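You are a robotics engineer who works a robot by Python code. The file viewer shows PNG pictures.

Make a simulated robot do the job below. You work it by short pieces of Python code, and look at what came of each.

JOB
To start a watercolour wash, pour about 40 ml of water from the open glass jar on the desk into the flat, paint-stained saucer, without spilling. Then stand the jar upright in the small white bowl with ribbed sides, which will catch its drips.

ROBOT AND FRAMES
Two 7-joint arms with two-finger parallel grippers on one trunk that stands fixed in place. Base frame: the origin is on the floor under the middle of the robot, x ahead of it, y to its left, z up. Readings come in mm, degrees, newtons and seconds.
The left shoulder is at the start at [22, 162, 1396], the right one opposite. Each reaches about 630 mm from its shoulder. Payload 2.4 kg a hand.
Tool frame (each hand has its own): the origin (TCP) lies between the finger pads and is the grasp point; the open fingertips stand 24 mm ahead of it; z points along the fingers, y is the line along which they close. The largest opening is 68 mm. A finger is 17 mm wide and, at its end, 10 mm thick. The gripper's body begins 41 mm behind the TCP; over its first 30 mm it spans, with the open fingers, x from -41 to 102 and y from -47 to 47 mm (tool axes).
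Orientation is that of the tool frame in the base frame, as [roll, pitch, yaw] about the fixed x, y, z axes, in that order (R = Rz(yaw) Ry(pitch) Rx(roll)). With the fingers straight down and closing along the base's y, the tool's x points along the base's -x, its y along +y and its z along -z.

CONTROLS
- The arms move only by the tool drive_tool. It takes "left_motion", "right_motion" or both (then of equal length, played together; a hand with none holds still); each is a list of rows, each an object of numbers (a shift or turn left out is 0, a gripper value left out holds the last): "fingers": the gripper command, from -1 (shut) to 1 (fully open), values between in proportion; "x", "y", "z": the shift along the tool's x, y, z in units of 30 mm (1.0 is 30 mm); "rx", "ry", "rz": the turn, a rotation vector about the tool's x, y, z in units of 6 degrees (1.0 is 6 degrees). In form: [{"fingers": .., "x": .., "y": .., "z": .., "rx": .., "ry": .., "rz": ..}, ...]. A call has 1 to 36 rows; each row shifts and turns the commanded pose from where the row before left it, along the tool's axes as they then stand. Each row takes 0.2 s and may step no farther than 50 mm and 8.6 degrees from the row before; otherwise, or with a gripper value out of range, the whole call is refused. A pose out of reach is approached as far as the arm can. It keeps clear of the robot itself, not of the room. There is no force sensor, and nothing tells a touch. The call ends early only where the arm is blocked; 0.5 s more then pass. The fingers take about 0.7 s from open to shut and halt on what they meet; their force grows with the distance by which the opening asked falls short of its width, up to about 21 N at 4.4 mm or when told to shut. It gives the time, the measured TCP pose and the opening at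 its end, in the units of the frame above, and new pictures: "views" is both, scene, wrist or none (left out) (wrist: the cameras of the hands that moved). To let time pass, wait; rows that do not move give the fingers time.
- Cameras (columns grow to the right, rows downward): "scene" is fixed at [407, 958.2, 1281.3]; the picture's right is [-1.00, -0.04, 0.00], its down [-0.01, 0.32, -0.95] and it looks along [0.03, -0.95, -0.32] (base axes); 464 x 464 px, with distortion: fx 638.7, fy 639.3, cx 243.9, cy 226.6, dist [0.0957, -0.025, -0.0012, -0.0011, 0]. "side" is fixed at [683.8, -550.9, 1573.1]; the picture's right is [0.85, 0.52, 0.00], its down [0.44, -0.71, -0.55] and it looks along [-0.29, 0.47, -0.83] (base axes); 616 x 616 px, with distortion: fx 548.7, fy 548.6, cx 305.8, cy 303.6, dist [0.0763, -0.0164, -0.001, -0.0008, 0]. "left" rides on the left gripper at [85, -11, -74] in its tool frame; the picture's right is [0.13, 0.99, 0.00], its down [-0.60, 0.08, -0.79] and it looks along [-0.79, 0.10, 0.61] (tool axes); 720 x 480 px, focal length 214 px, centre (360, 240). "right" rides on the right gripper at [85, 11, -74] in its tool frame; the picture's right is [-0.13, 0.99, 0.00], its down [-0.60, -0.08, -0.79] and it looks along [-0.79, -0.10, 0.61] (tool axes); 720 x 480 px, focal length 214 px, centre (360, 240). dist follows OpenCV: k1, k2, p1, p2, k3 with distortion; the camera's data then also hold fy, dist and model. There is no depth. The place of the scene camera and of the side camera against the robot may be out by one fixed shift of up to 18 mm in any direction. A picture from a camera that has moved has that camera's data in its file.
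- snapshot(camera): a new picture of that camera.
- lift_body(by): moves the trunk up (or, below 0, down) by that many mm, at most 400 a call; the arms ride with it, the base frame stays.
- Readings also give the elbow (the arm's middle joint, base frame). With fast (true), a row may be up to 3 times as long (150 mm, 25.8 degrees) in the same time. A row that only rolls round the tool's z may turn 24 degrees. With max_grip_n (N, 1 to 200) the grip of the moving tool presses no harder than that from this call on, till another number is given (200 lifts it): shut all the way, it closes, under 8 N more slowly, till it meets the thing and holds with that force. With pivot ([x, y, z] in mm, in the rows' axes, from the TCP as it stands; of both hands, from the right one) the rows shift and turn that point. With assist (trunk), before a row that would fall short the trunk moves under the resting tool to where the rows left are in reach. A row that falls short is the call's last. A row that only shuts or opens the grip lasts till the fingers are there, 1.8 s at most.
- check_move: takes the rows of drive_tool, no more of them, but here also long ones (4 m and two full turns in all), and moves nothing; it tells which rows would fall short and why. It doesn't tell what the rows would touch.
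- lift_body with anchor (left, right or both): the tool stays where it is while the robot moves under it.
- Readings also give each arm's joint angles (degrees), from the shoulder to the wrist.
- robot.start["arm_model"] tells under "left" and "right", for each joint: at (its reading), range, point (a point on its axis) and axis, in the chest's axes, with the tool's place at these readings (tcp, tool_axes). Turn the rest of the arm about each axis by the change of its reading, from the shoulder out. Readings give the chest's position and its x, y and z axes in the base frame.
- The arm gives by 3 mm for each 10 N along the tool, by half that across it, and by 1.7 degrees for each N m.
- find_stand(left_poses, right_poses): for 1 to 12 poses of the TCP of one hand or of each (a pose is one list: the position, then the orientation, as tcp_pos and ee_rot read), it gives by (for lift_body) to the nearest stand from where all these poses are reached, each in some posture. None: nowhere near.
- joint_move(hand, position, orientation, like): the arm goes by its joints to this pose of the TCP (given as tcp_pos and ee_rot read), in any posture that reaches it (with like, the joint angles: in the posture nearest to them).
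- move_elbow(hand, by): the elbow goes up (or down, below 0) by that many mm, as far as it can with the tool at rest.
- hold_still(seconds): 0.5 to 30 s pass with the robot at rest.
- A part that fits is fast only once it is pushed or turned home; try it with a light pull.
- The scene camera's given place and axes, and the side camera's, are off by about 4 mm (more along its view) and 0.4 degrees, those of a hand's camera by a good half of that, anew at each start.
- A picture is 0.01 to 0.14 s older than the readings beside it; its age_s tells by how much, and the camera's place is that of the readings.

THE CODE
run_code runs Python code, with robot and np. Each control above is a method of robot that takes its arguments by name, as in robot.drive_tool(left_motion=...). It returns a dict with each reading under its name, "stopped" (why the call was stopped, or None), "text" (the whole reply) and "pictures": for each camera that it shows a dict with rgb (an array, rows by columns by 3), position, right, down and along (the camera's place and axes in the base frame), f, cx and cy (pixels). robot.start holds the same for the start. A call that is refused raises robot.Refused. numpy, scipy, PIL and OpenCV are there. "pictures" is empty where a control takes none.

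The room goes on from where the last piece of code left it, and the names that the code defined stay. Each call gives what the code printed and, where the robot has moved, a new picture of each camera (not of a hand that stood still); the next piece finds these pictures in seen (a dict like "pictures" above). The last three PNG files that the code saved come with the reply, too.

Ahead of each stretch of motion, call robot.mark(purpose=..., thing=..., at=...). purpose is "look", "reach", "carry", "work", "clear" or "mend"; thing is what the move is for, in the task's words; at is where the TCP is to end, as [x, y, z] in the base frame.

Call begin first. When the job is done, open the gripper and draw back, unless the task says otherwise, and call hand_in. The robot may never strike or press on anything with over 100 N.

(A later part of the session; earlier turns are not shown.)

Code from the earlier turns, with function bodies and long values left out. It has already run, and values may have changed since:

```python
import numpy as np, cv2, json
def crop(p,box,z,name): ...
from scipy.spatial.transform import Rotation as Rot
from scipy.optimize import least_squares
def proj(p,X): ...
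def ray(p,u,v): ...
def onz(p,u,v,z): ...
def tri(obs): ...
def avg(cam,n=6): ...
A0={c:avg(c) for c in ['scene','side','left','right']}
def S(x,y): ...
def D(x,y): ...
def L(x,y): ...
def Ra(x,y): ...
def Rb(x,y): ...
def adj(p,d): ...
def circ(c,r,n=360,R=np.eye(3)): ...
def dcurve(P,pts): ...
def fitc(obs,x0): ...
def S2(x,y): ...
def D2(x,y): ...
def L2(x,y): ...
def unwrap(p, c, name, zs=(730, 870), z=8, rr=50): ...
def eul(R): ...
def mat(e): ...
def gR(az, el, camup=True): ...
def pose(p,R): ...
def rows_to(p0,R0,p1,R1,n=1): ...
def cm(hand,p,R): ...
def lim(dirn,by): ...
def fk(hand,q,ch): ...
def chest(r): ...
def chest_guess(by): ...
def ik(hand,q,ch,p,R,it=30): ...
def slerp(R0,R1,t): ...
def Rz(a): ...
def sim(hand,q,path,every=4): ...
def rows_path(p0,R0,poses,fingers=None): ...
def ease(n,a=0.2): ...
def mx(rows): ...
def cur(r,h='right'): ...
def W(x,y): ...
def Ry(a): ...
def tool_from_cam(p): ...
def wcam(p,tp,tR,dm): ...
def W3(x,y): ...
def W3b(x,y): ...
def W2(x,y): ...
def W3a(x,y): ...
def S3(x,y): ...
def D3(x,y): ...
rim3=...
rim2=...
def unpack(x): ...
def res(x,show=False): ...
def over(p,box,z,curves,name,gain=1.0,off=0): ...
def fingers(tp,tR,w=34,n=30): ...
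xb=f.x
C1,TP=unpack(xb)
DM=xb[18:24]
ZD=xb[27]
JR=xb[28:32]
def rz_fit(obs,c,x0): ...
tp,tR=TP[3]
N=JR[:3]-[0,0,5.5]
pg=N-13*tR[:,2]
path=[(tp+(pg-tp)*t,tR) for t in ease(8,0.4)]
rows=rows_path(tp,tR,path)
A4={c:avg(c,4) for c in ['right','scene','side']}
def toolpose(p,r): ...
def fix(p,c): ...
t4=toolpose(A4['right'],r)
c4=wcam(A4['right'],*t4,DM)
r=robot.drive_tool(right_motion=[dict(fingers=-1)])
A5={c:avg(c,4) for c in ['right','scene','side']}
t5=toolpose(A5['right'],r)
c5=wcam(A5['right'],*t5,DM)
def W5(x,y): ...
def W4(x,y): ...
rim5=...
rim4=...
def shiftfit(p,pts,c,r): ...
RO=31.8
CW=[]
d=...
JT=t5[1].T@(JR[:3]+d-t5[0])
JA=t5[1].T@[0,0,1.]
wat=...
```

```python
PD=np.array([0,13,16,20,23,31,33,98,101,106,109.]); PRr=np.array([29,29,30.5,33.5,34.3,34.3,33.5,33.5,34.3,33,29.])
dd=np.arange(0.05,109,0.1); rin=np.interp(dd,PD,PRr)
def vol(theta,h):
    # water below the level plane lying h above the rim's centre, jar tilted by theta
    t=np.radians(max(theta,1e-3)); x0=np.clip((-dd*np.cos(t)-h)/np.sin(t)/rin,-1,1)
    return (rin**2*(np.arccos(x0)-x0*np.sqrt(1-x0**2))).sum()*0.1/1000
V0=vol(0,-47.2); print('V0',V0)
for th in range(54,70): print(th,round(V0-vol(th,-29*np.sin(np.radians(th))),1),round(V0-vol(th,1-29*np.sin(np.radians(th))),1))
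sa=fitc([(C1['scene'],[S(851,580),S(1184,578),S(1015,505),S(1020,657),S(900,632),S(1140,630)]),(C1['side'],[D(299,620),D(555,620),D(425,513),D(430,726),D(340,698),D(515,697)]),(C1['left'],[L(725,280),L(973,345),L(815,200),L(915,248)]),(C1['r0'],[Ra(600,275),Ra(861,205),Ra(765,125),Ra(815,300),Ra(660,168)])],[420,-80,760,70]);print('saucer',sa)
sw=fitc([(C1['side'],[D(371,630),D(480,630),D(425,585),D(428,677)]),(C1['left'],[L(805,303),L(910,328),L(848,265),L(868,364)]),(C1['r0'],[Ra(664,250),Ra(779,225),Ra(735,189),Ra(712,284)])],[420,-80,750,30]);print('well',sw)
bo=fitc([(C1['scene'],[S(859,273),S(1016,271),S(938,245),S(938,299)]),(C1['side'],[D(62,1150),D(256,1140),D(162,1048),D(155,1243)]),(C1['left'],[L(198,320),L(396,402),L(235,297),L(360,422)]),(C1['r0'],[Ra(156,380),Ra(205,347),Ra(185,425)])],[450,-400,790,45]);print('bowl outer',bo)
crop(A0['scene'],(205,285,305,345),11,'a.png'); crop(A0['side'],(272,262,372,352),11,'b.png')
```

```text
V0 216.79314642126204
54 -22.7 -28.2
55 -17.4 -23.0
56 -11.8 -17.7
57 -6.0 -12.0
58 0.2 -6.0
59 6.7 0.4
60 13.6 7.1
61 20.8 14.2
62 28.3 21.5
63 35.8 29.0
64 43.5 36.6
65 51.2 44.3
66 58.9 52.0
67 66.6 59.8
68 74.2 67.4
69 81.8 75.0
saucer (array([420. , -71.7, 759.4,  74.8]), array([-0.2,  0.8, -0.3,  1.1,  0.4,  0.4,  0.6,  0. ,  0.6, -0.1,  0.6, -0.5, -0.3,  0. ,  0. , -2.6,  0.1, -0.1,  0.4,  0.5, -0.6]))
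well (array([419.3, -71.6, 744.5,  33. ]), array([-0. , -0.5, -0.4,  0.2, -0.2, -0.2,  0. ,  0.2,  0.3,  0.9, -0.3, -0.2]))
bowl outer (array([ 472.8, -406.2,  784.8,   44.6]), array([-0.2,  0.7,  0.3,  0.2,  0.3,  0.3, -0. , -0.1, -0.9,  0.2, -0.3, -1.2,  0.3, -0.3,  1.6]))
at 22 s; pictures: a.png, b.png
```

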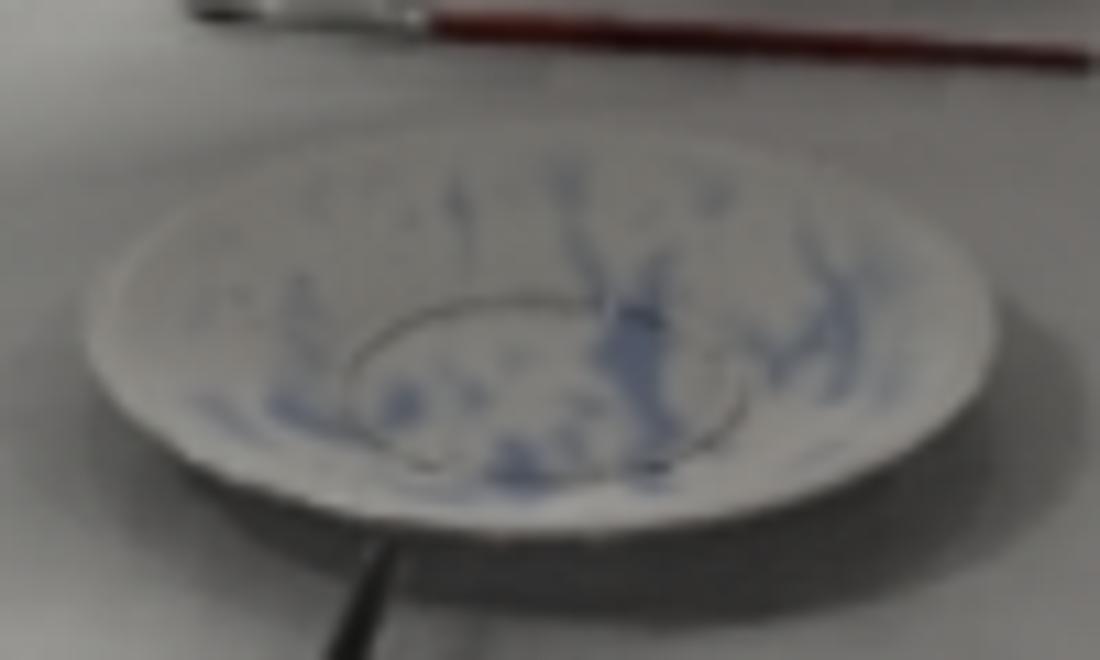

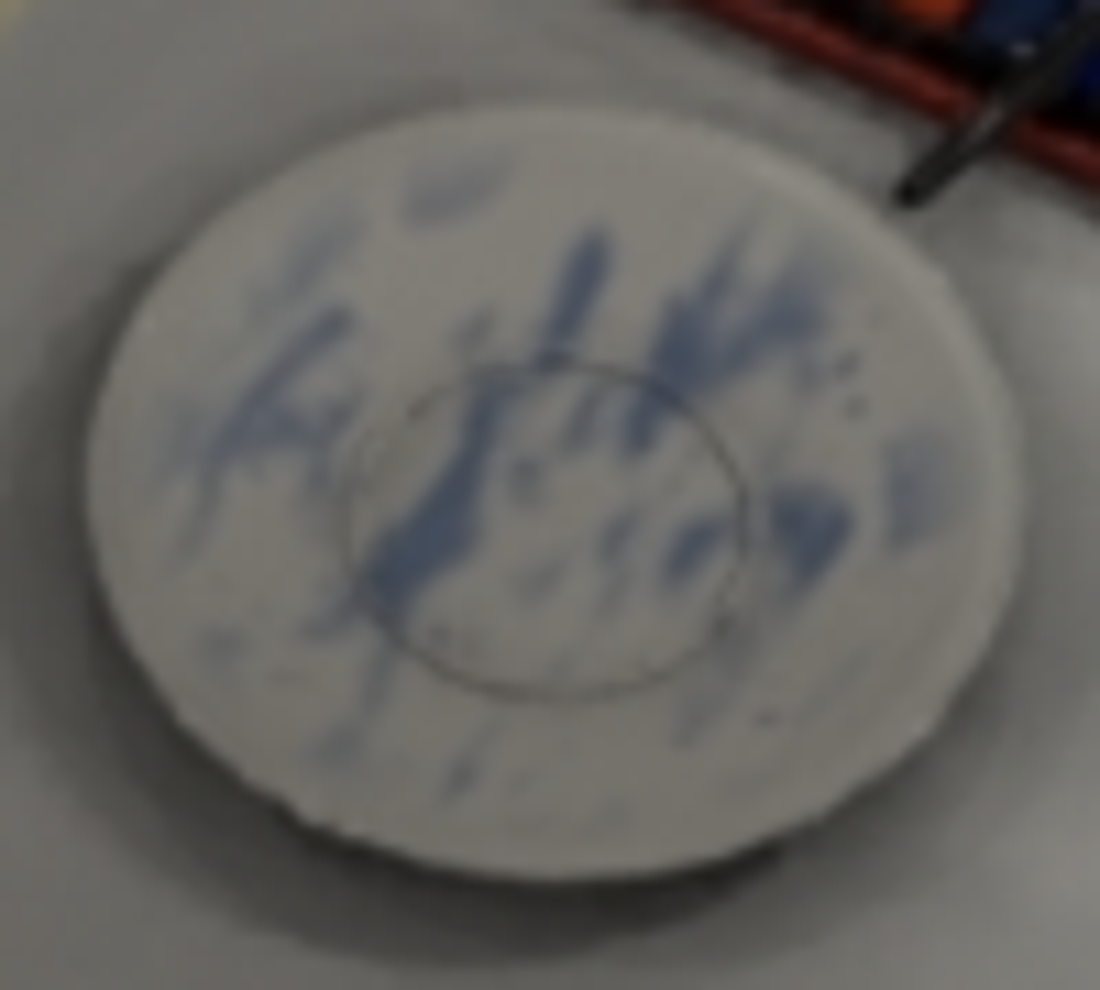

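```python
p0,R0=t5
pe=p0+[-14,-9,45]
path=[(p0+np.array([-14*t*t,-9*t*t,45*t]),R0) for t in ease(8,0.45)]
robot.mark(purpose='carry',thing='open glass jar',at=[float(v) for v in pe])
r=robot.drive_tool(right_motion=rows_path(p0,R0,path)); print(r['text'])
A6={c:avg(c,4) for c in ['right','scene','side']}; r6=r
t6=toolpose(A6['right'],r); c6=wcam(A6['right'],*t6,DM); print(t6[0])
def frame(ax):
    ax=np.array(ax,float)/np.linalg.norm(ax); u=np.cross([0,1,0.],ax); u/=np.linalg.norm(u); return np.stack([u,np.cross(ax,u),ax],1)
def jar_curves(t,JT=None,JA=None,n=90):
    JT=globals()['JT'] if JT is None else JT; JA=globals()['JA'] if JA is None else JA
    c=t[0]+t[1]@JT; a=t[1]@JA; F=frame(a)
    return [circ(c,RO,n,F),circ(c-33.1*a,33.2,n,F),circ(c-22.2*a,36.6,n,F),circ(c-111*a,35.5,n,F)]
over(c6,(280,145,445,295),7,jar_curves(t6)[:3]+[circ(t6[0]+t6[1]@(JT-47.2*JA),33.5,90)],'a.png')
over(fix(A6['scene'],'scene'),(65,250,195,380),8,jar_curves(t6),'b.png')
over(fix(A6['side'],'side'),(430,200,540,310),9,jar_curves(t6),'c.png')
```

```text
time_s: 24.3
left_tcp_pos: [137.0, 335.2, 490.5]
left_ee_rot: [-179.8, -0.1, 179.9]
left_opening: 67.8
left_joint angles: [-45.3, 35.9, 27.3, 120.7, 44.5, -67.7, -1.3]
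left_elbow: [-62.0, 315.0, 757.7]
right_tcp_pos: [627.0, 111.9, 895.8]
right_ee_rot: [-179.3, -83.0, 26.2]
right_opening: 62.0
right_joint angles: [110.7, -1.7, -81.6, 53.6, 26.0, -32.4, -118.4]
right_elbow: [329.7, -132.2, 884.7]
right joints allow a turn about the tool's z of: [340.0, -130.0]
trunk travel left (down, up): [-84.0, 766.0]
chest position: [76.1, 2.6, 870.1]
chest axes: [[0.955, -0.0007, -0.2966], [0.0, 1.0, -0.0022], [0.2966, 0.0021, 0.955]]
[626.13555997 111.55843277 894.86849484]
at 24 s; pictures: scene, right, side, a.png, b.png, c.png
```

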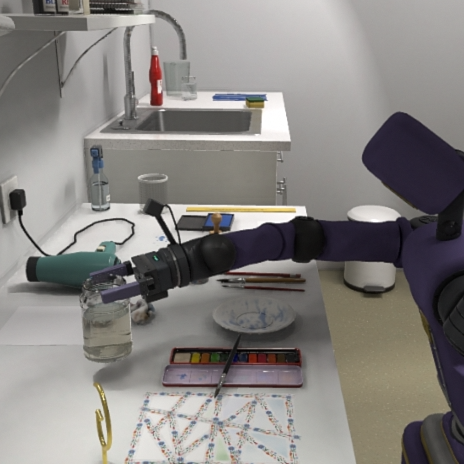

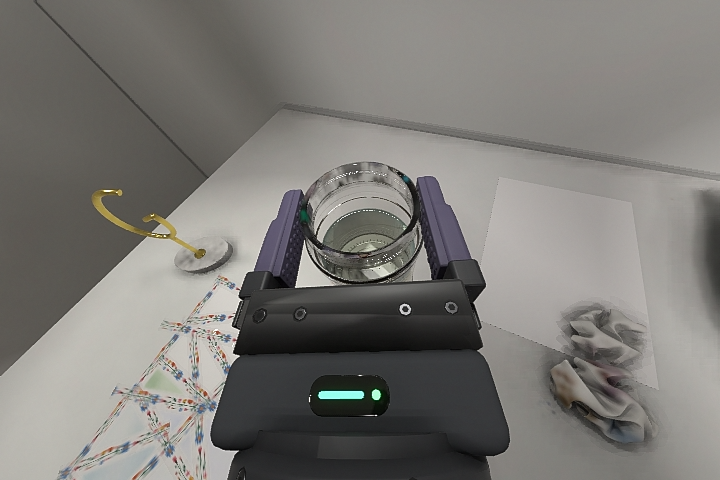

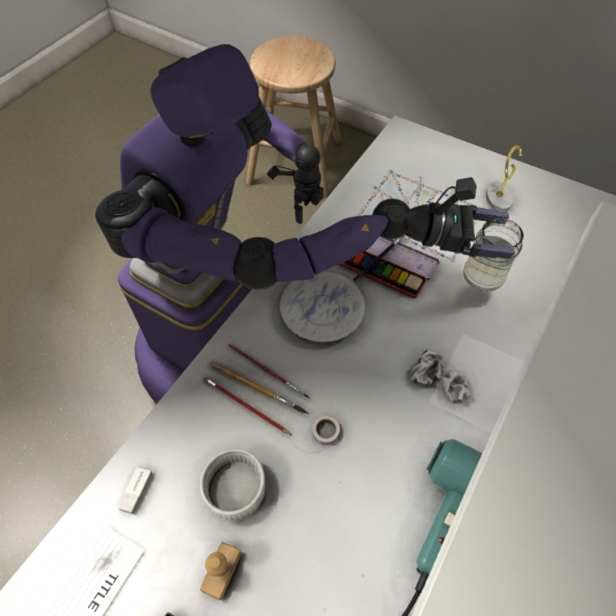

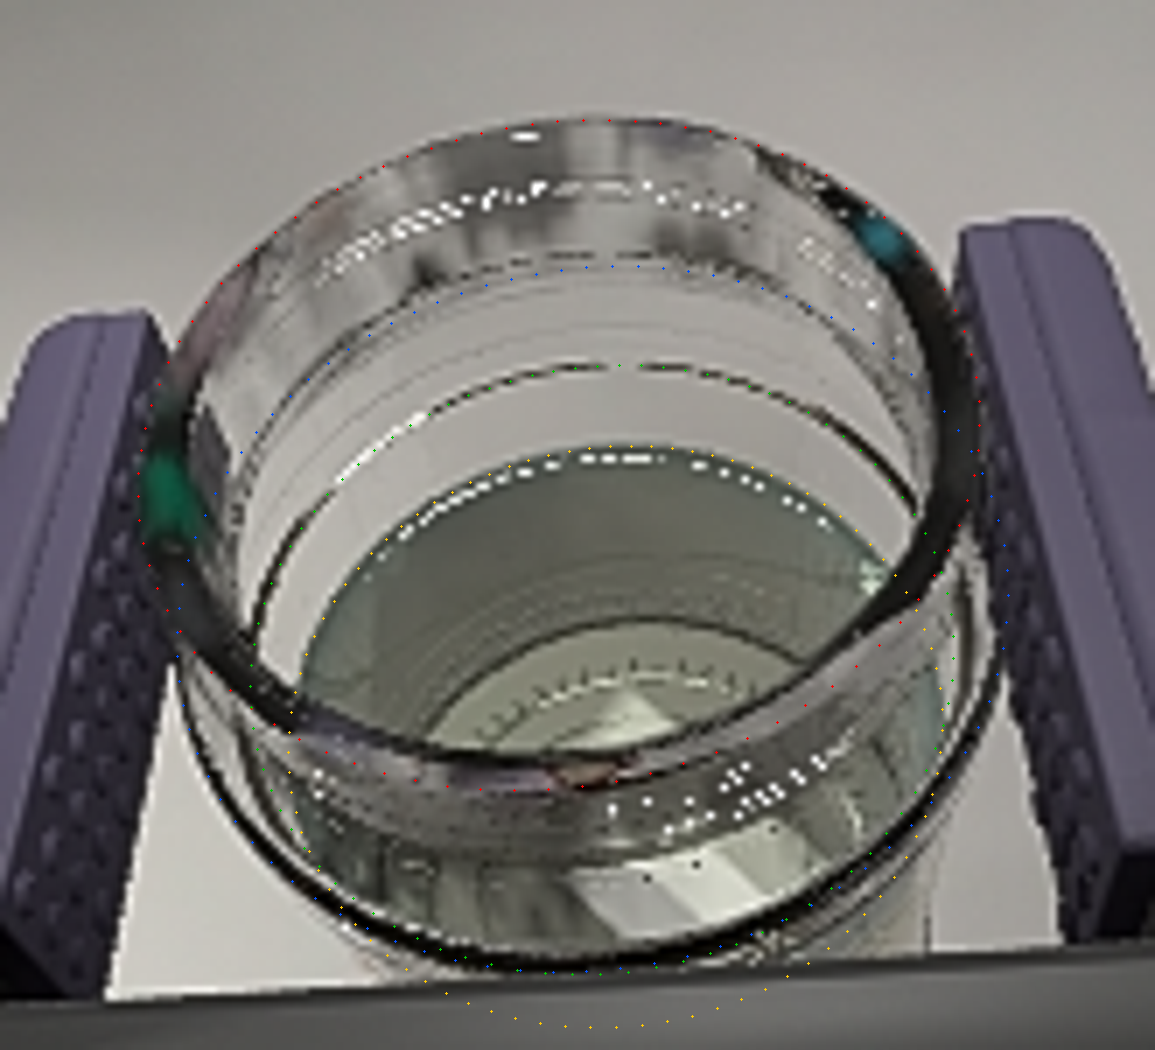

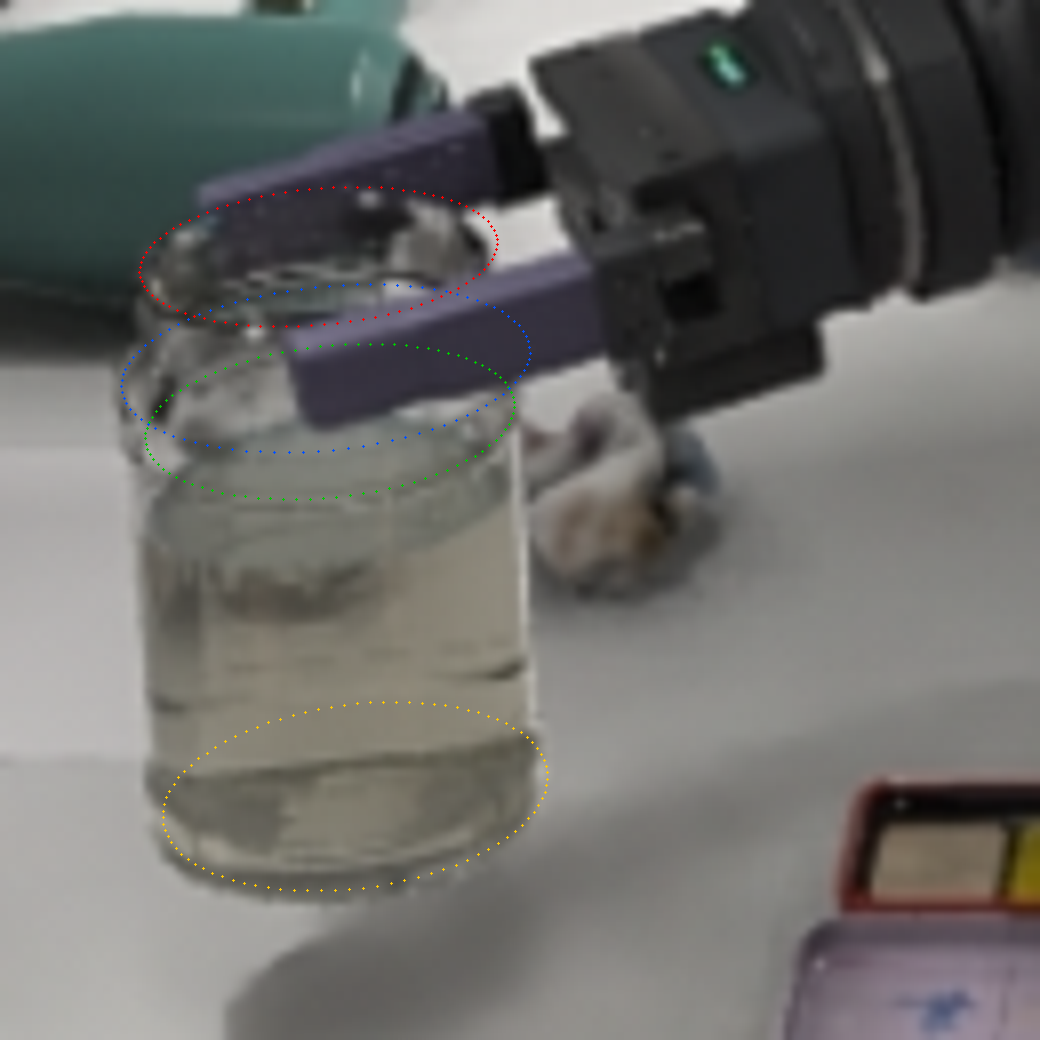

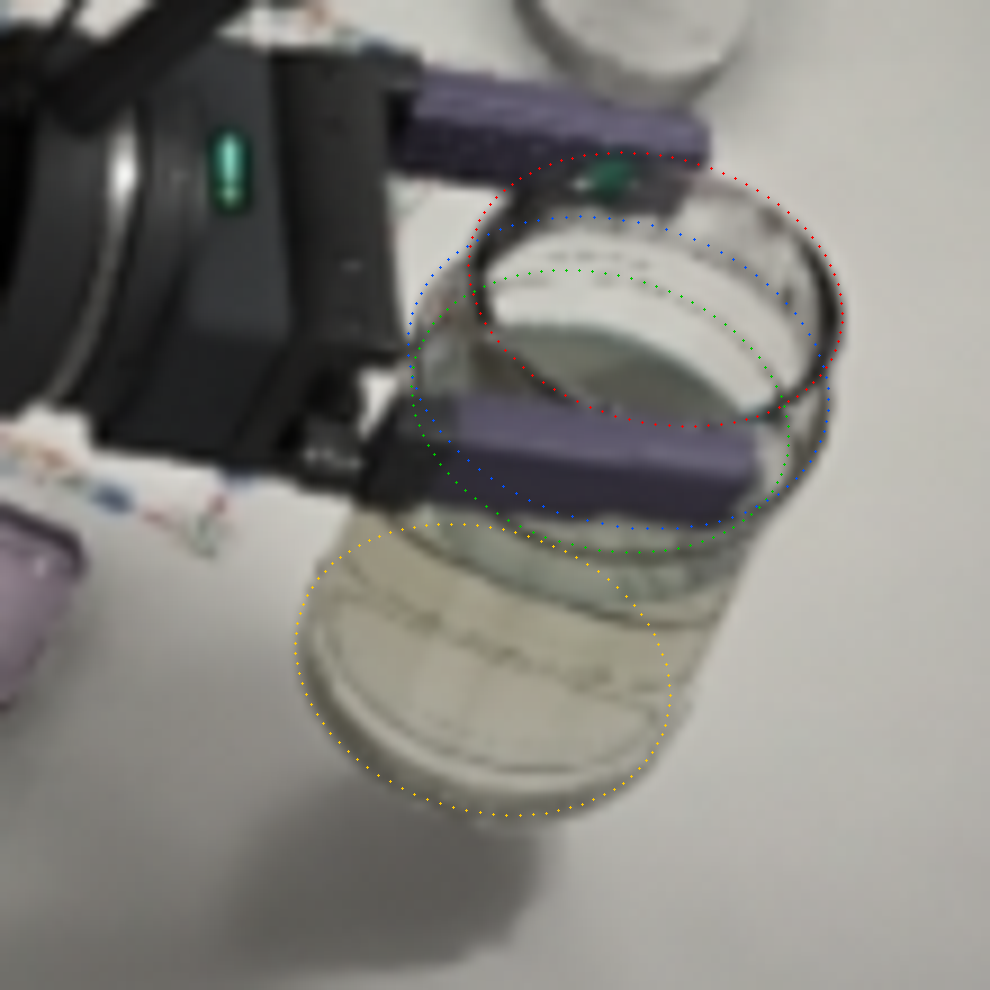

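```python
SC=np.array([419.8,-71.7]); Rup=t5[1]; AZ0=np.degrees(np.arctan2(Rup[1,2],Rup[0,2])); print(AZ0)
def Rjar(az,th,beta=None):
    b=np.radians(az-48 if beta is None else beta); return Rot.from_rotvec(np.radians(th)*np.array([-np.sin(b),np.cos(b),0])).as_matrix()@Rz(az-AZ0)@Rup
def tcp_from_rim(c,R): return np.array(c)-R@JT
def lip_of(p,R,rr=RO):
    a=R@JA; u=np.array([0,0,-1.])+a*a[2]; u/=np.linalg.norm(u); return p+R@JT+rr*u
def tilt_of(R): return np.degrees(np.arccos((R@JA)[2]))
def pour_pose(th,lip,az=48):
    R=Rjar(az,th); return np.array(lip)-lip_of(np.zeros(3),R),R
_F=frame(JA); JP=np.vstack([circ(JT-d*JA,r_,48,_F) for d,r_ in [(0,32),(22,37)]+[(d,36) for d in range(30,100,6)]+[(102,37),(108,37),(113,34)]])
def ground(P):
    g=np.full(len(P),ZD); rs=np.linalg.norm(P[:,:2]-SC,axis=1)
    g=np.where(rs<79,np.interp(rs,[0,33,68,79],[745,745,760,760]),g)
    g=np.where((P[:,0]>330)&(P[:,0]<560)&(P[:,1]>35)&(P[:,1]<150),np.maximum(g,753),g)
    g=np.where((P[:,0]>430)&(P[:,0]<480)&(P[:,1]>0)&(P[:,1]<185),np.maximum(g,765),g)
    g=np.where((P[:,0]>595)&(P[:,0]<725)&(P[:,1]>-125)&(P[:,1]<-45),np.maximum(g,790),g)
    return g
def clear(p,R): P=p+JP@R.T; return (P[:,2]-ground(P)).min()
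for th in (40,45,50,55,58,60,62,64,66):
    print(th,round(clear(*pour_pose(th,[412,-72,800])),1))
p0,R0=t6; c0=p0+R0@JT
pE,RE=pour_pose(48,[412,-72,838]); cE=pE+RE@JT
def sm(t): t=np.clip(t,0,1); return t*t*(3-2*t)
CAR=[]
for t in ease(30,0.3):
    c=(1-t)**3*c0+3*t*(1-t)**2*np.array([540,50,905])+3*t*t*(1-t)*np.array([425,-55,915])+t**3*cE
    R=Rjar(AZ0+(48-AZ0)*t,48*np.clip((t-0.35)/0.65,0,1)**1.5)
    CAR.append((tcp_from_rim(c,R),R))
print([round(clear(*a)) for a in CAR]); print([round(tilt_of(a[1])) for a in CAR])
rows=rows_path(p0,R0,CAR); print(mx(rows))
POUR=[pour_pose(th,[412,-72,np.interp(th,[48,56,60,66],[838,818,812,806])]) for th in (52,56,60,63,66,70)]
print(robot.check_move(right_motion=rows_path(p0,R0,CAR+POUR))['text'])
q=sim('right',r['right_joint angles'],[(p,R,chest(r)) for p,R in CAR+POUR],3)
```

```text
26.874767552736927
40 -48.0
45 -35.8
50 -24.9
55 -11.6
58 -8.1
60 -5.6
62 -0.3
64 2.0
66 4.5
[46, 47, 47, 47, 48, 48, 36, 37, 37, 38, 38, 38, 27, 27, 26, 23, 19, 18, 19, 23, 23, 21, 17, 12, 7, 3, 4, 7, 11, 11]
Traceback (most recent call last):
  File "code28", line 30, in <module>
    print([round(clear(*a)) for a in CAR]); print([round(tilt_of(a[1])) for a in CAR])
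                                                   ~~~~~^^^^^^^^^^^^^^^
ValueError: cannot convert float NaN to integer
at 24 s; pictures: none, as the robot has not moved
```

```python
def tilt_of(R): return np.degrees(np.arccos(np.clip((R@JA)[2],-1,1)))
pE,RE=pour_pose(50,[412,-72,838]); cE=pE+RE@JT
CAR=[]
for t in ease(32,0.3):
    c=(1-t)**3*c0+3*t*(1-t)**2*np.array([545,50,905])+3*t*t*(1-t)*np.array([440,-45,930])+t**3*cE
    R=Rjar(AZ0+(48-AZ0)*t,50*np.clip((t-0.3)/0.7,0,1)**1.35)
    CAR.append((tcp_from_rim(c,R),R))
print([round(clear(*a)) for a in CAR]); print([round(tilt_of(a[1])) for a in CAR])
rows=rows_path(p0,R0,CAR); print(mx(rows))
POUR=[pour_pose(th,[412,-72,np.interp(th,[50,56,60,66],[838,820,815,807])]) for th in (53,56,60,63,66,70)]
print(robot.check_move(right_motion=rows)['text'])
print(robot.check_move(right_motion=rows_path(p0,R0,CAR[1::2]+POUR))['text'])
q=sim('right',r['right_joint angles'],[(p,R,chest(r)) for p,R in CAR+POUR],3)
```

```text
[46, 47, 47, 47, 48, 49, 42, 38, 39, 40, 41, 41, 41, 33, 34, 33, 30, 26, 25, 24, 29, 30, 29, 26, 22, 16, 10, 8, 8, 10, 13, 13]
[0, 0, 0, 0, 0, 0, 0, 0, 0, 0, 0, 1, 3, 5, 7, 9, 12, 15, 17, 20, 23, 27, 30, 33, 37, 40, 43, 45, 47, 49, 50, 50]
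(np.float64(14.416818707717082), np.float64(3.4670505190230867))
every row is in reach
every row is in reach
2 [618. 106. 895.] [ 110.    2.  -81.   58.   25.  -33. -118.] err 0.0 elbow [ 331. -139.  882.] wrist [472.  30. 915.]
5 [596.  89. 897.] [ 109.   10.  -81.   73.   24.  -38. -116.] err 0.0 elbow [ 331. -174.  880.] wrist [452.   8. 917.]
8 [565.  64. 900.] [ 109.   20.  -80.   90.   25.  -42. -115.] err 0.0 elbow [ 324. -217.  878.] wrist [425. -23. 920.]
11 [532.  36. 903.] [ 109.   30.  -79.  104.   29.  -44. -114.] err 0.0 elbow [ 310. -257.  879.] wrist [396. -56. 925.]
14 [499.   9. 905.] [ 112.   40.  -78.  114.   40.  -44. -115.] err 0.0 elbow [ 290. -291.  888.] wrist [370. -90. 938.]
17 [468. -16. 904.] [ 115.   49.  -78.  121.   55.  -44. -118.] err 0.0 elbow [ 266. -321.  897.] wrist [ 348. -122.  951.]
20 [439. -39. 900.] [ 118.   57.  -77.  125.   73.  -43. -125.] err 0.0 elbow [ 240. -344.  901.] wrist [ 333. -151.  962.]
23 [414. -59. 891.] [ 119.   63.  -76.  126.   92.  -46. -133.] err 0.0 elbow [ 219. -359.  899.] wrist [ 324. -176.  968.]
26 [395. -73. 878.] [ 118.   67.  -75.  126.  105.  -50. -139.] err 0.0 elbow [ 206. -368.  895.] wrist [ 324. -193.  967.]
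29 [385. -79. 867.] [ 116.   68.  -75.  125.  112.  -52. -142.] err 0.0 elbow [ 201. -371.  892.] wrist [ 327. -202.  963.]
32 [384. -80. 857.] [ 115.   68.  -76.  124.  114.  -54. -142.] err 0.0 elbow [ 203. -370.  890.] wrist [ 334. -203.  957.]
35 [390. -80. 844.] [ 114.   64.  -77.  118.  120.  -59. -142.] err 0.0 elbow [ 216. -363.  888.] wrist [ 358. -203.  951.]
37 [394. -80. 842.] [ 114.   61.  -78.  112.  124.  -63. -142.] err 0.0 elbow [ 227. -356.  889.] wrist [ 375. -203.  953.]
at 24 s; pictures: scene, side
```

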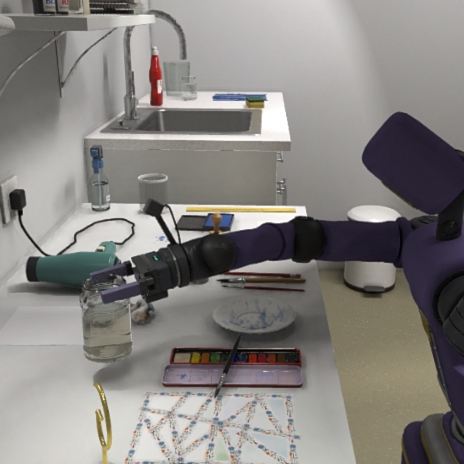

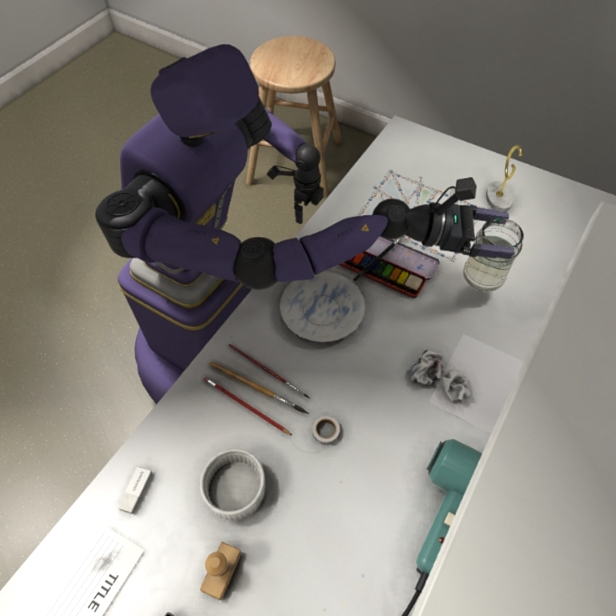

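```python
pE,RE=pour_pose(42,[414,-70,866]); cE=pE+RE@JT; print(cE)
CAR=[]
for t in ease(28,0.3):
    c=(1-t)**3*c0+3*t*(1-t)**2*np.array([550,55,905])+3*t*t*(1-t)*np.array([450,-35,915])+t**3*cE
    R=Rjar(AZ0+(48-AZ0)*t,42*np.clip((t-0.3)/0.7,0,1)**1.35)
    CAR.append((tcp_from_rim(c,R),R))
print([round(clear(*a)) for a in CAR])
rows=rows_path(p0,R0,CAR); print(mx(rows),robot.check_move(right_motion=rows)['text'])
robot.mark(purpose='carry',thing='open glass jar',at=[float(v) for v in pE])
r=robot.drive_tool(right_motion=rows); print(r['text'])
def look(n=4):
    A={c:avg(c,n) for c in ['right','scene','side']}
    t=toolpose(A['right'],r); return dict(t=t,w=wcam(A['right'],*t,DM),s=fix(A['scene'],'scene'),d=fix(A['side'],'side'),r=r)
V7=look(); t=V7['t']; print('tilt',tilt_of(t[1]),'lip',lip_of(*t))
over(V7['w'],(280,145,445,295),7,jar_curves(t)[:3],'a.png')
over(V7['s'],(200,220,350,350),7,jar_curves(t)+[circ([*SC,759.4],74.8,90)],'b.png')
over(V7['w'],(260,60,660,380),3,[circ([*SC,759.4],74.8,90),circ([*SC,744.5],33,90)],'c.png')
```

```text
[390.36799455 -70.         887.27835328]
[46, 47, 47, 47, 48, 49, 37, 38, 38, 39, 39, 38, 31, 31, 29, 25, 23, 24, 29, 32, 32, 31, 28, 25, 21, 21, 21, 22]
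(np.float64(15.743756319000653), np.float64(3.3680477961857567)) every row is in reach
time_s: 31.1
left_tcp_pos: [136.9, 334.7, 490.8]
left_ee_rot: [-179.8, -0.1, 179.9]
left_opening: 67.8
left_joint angles: [-45.0, 36.1, 27.2, 120.3, 44.6, -67.7, -1.3]
left_elbow: [-61.2, 314.0, 758.9]
right_tcp_pos: [382.6, -76.5, 886.9]
right_ee_rot: [-137.1, -43.6, 6.9]
right_opening: 62.2
right_joint angles: [118.3, 68.2, -72.1, 128.8, 106.7, -51.0, -138.8]
right_elbow: [198.6, -374.1, 897.9]
right joints allow a turn about the tool's z of: [330.0, -30.0]
trunk travel left (down, up): [-84.0, 766.0]
chest position: [75.2, 0.4, 870.2]
chest axes: [[0.9554, -0.0001, -0.2952], [0.0, 1.0, -0.0003], [0.2952, 0.0002, 0.9554]]
tilt 41.37171461533003 lip [414.47998976 -68.36920437 863.57182558]
at 31 s; pictures: scene, right, side, a.png, b.png, c.png
```

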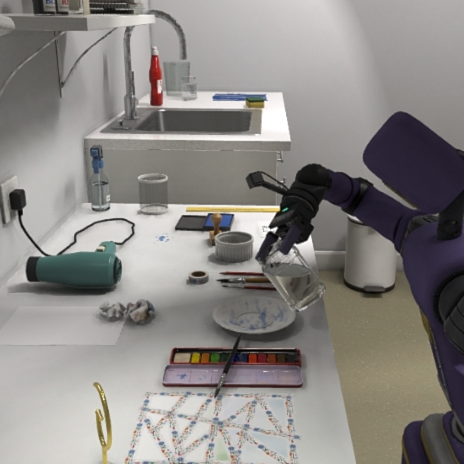

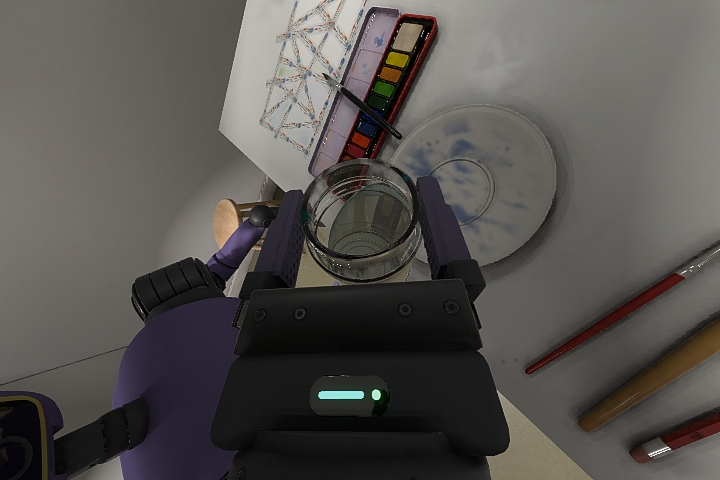

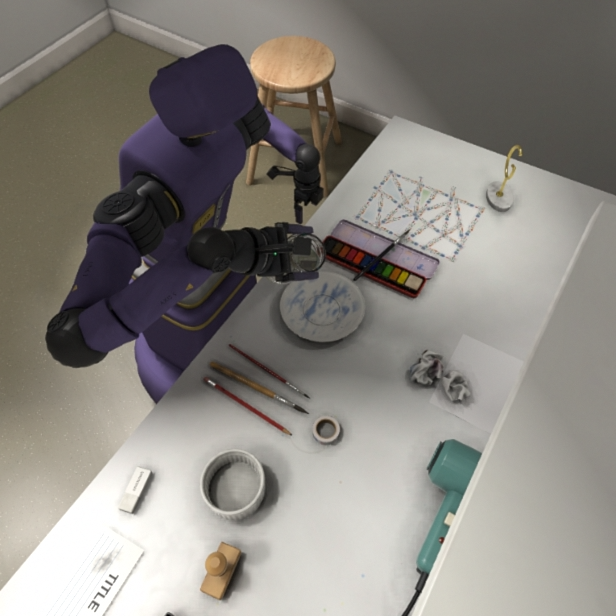

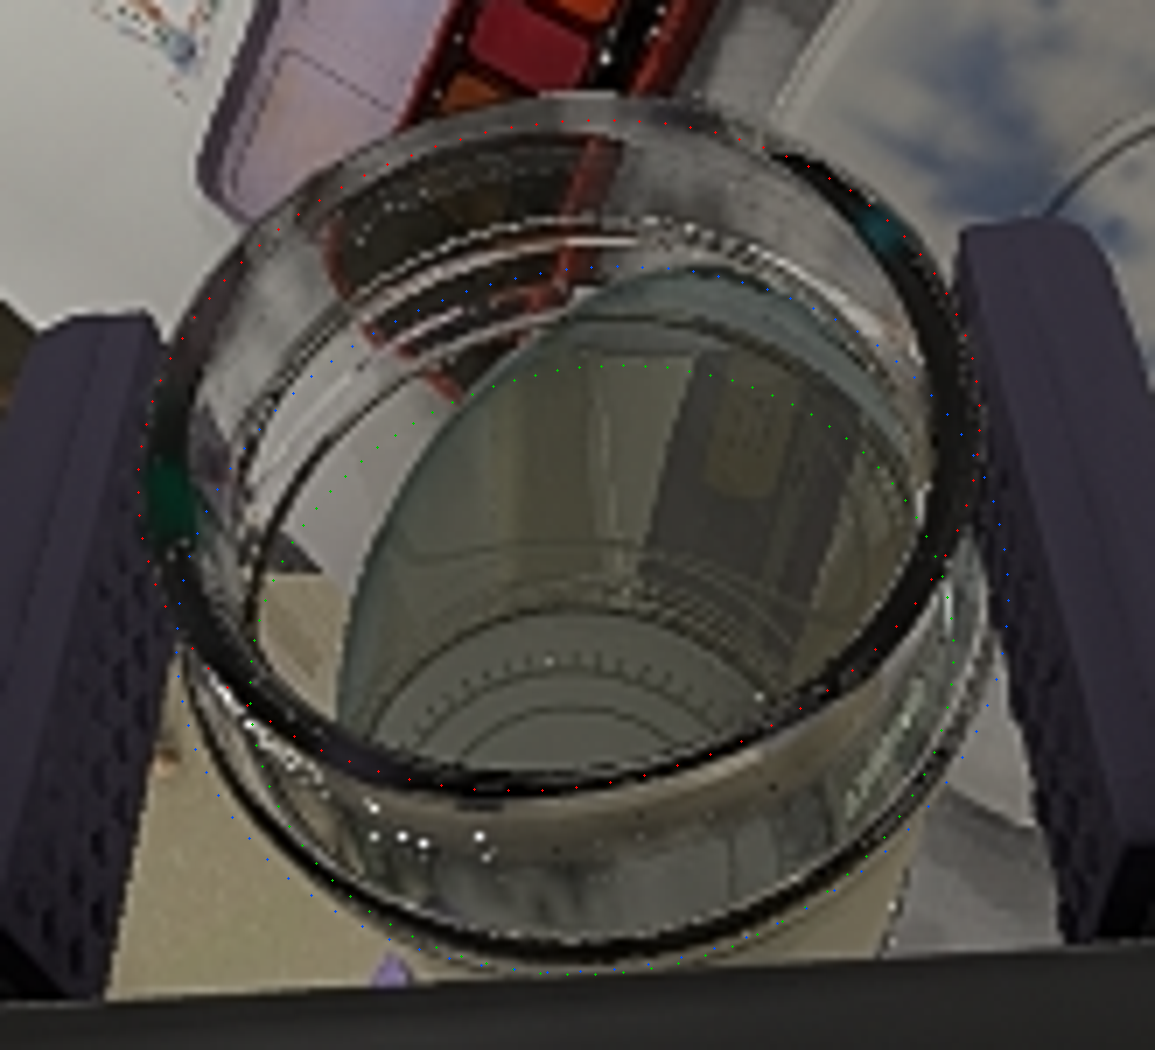

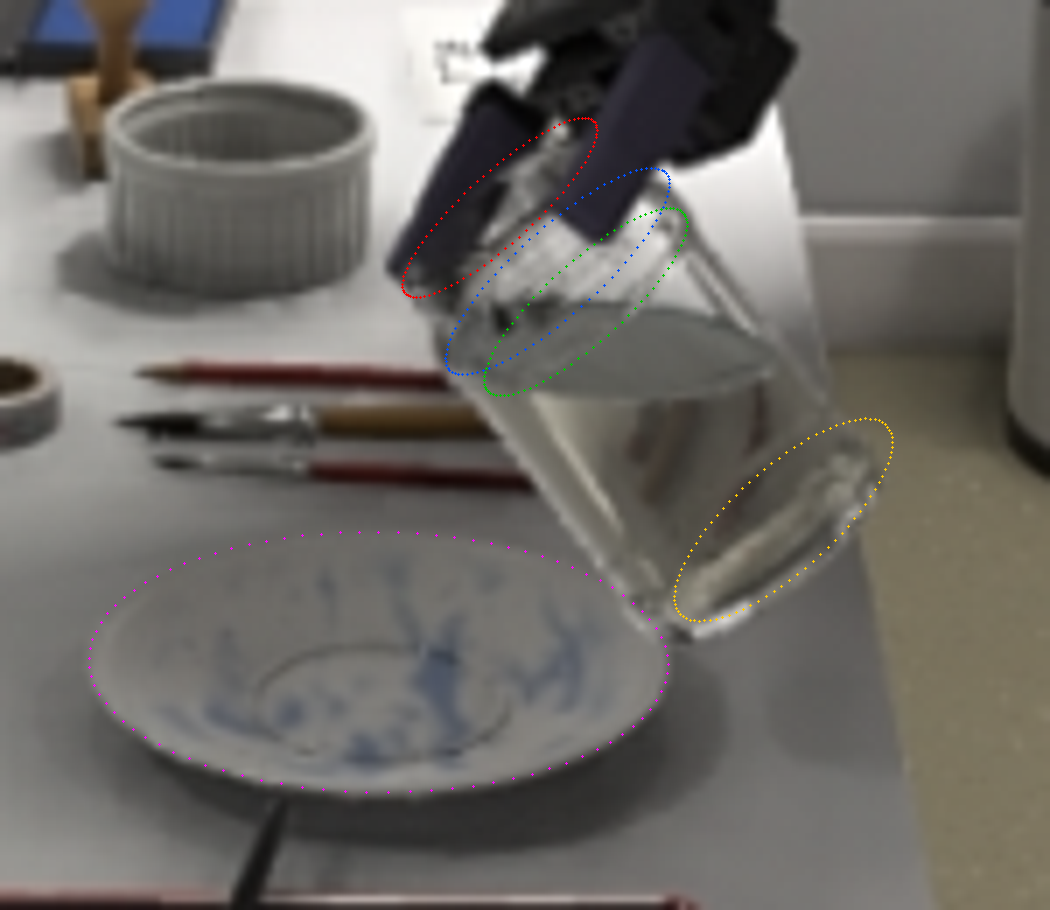

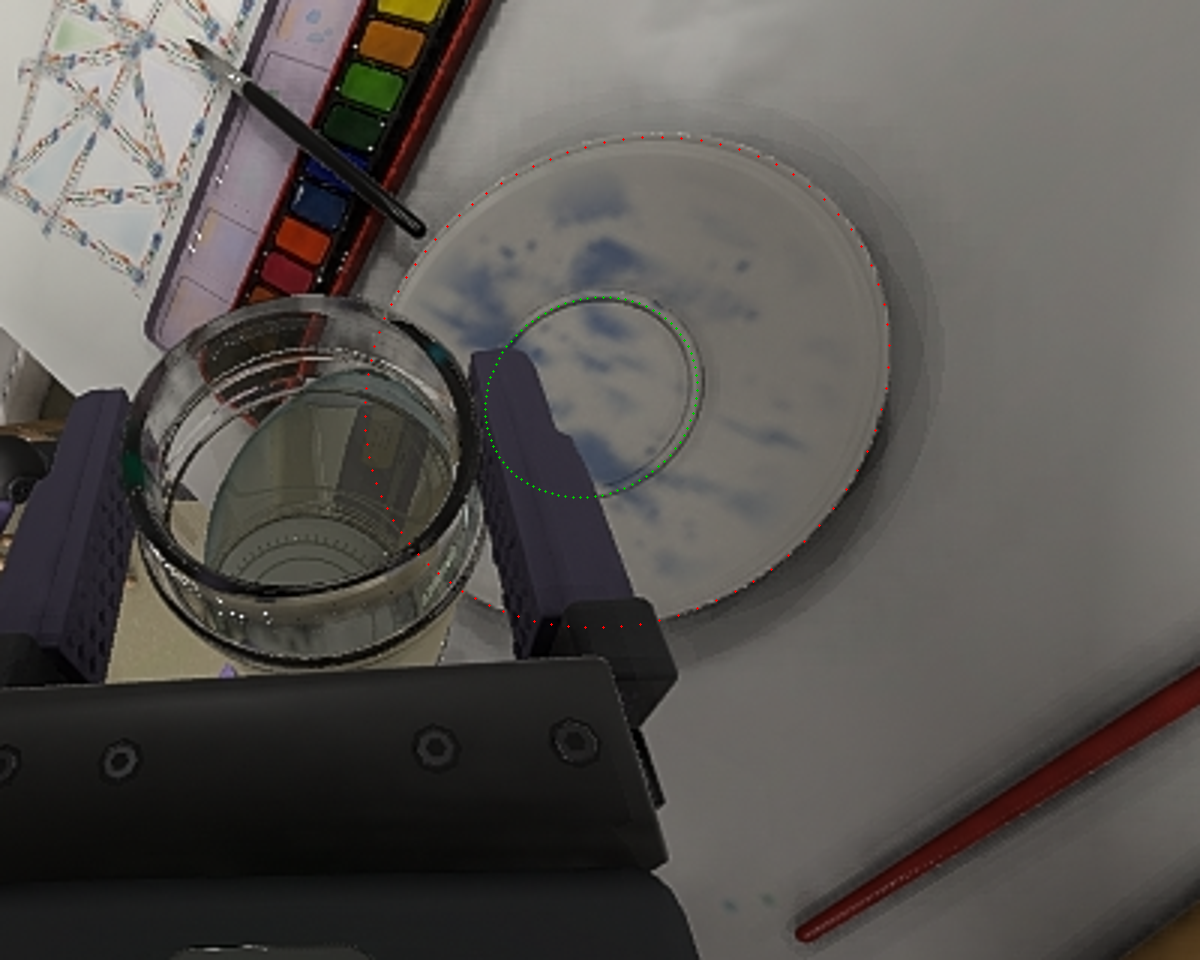

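```python
def tcam(p): return wcam(p,np.zeros(3),np.eye(3),DM)
def axis_of(a,b): return Rot.from_rotvec(np.radians([0,a,b])).as_matrix()@JA0
JA0=JA.copy(); JT0=JT.copy()
def fitjar(p,rim,ring,sh=None,x0=None):
    c=tcam(p)
    def rs(x):
        a=axis_of(x[3],x[4]);F=frame(a); e=dcurve(proj(c,circ(x[:3],RO,200,F)),np.array(rim))+dcurve(proj(c,circ(x[:3]-33.1*a,33.2,200,F)),np.array(ring))
        return np.array(e)
    f=least_squares(rs,np.r_[JT0,0,0] if x0 is None else x0,loss='soft_l1',f_scale=0.4); print('jar',f.x.round(2),'max',np.abs(f.fun).max().round(1)); return f.x[:3],axis_of(*f.x[3:])
rim7=[W5(*a) for a in [(146,500),(160,380),(215,265),(300,185),(400,130),(500,100),(600,92),(720,110),(830,172),(915,255),(970,380),(975,480),(935,590),(850,695),(700,768),(550,798),(420,790),(290,740),(190,640)]]
ring7=[W5(*a) for a in [(250,620),(270,520),(330,440),(420,375),(620,317),(740,335),(820,385),(900,480)]]
fitjar(A5['right'],rim5,[W5(*a) for a in [(260,630),(305,525),(430,415),(520,378),(630,366),(760,390),(850,440),(910,500)]])
JT,JA=fitjar(V7['w'],rim7,ring7)
t=V7['t']; print('tilt',tilt_of(t[1]),'lip',lip_of(*t),'axis',t[1]@JA)
pn=robot.snapshot(camera='right')['pictures']['right']; print(pn['age_s'],pn['position'],V7['w']['position'])
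d=np.abs(pn['rgb'].astype(float)-r['pictures']['right']['rgb']).mean(2) if 'right' in r['pictures'] else None
over(V7['w'],(280,145,445,295),7,jar_curves(t)[:3],'a.png',1.5)
q=dict(V7['w']);q['rgb']=pn['rgb']
over(q,(280,145,445,295),7,jar_curves(t)[:3],'b.png',1.5)
over(V7['s'],(200,220,350,350),7,jar_curves(t)+[circ([*SC,759.4],74.8,90)],'c.png')
```

```text
jar [ 6.28 -0.21 10.55 -0.06 -0.24] max 0.9
jar [ 5.28 -0.08 11.49  6.35  1.3 ] max 1.1
tilt 38.39585301565315 lip [414.99481664 -71.77151428 863.67083542] axis [ 0.61324242 -0.09842679  0.78373841]
0.048 [ 416.8 -131.6  977.3] [ 417.08006762 -130.4842768   977.94056176]
at 31 s; pictures: a.png, b.png, c.png
```

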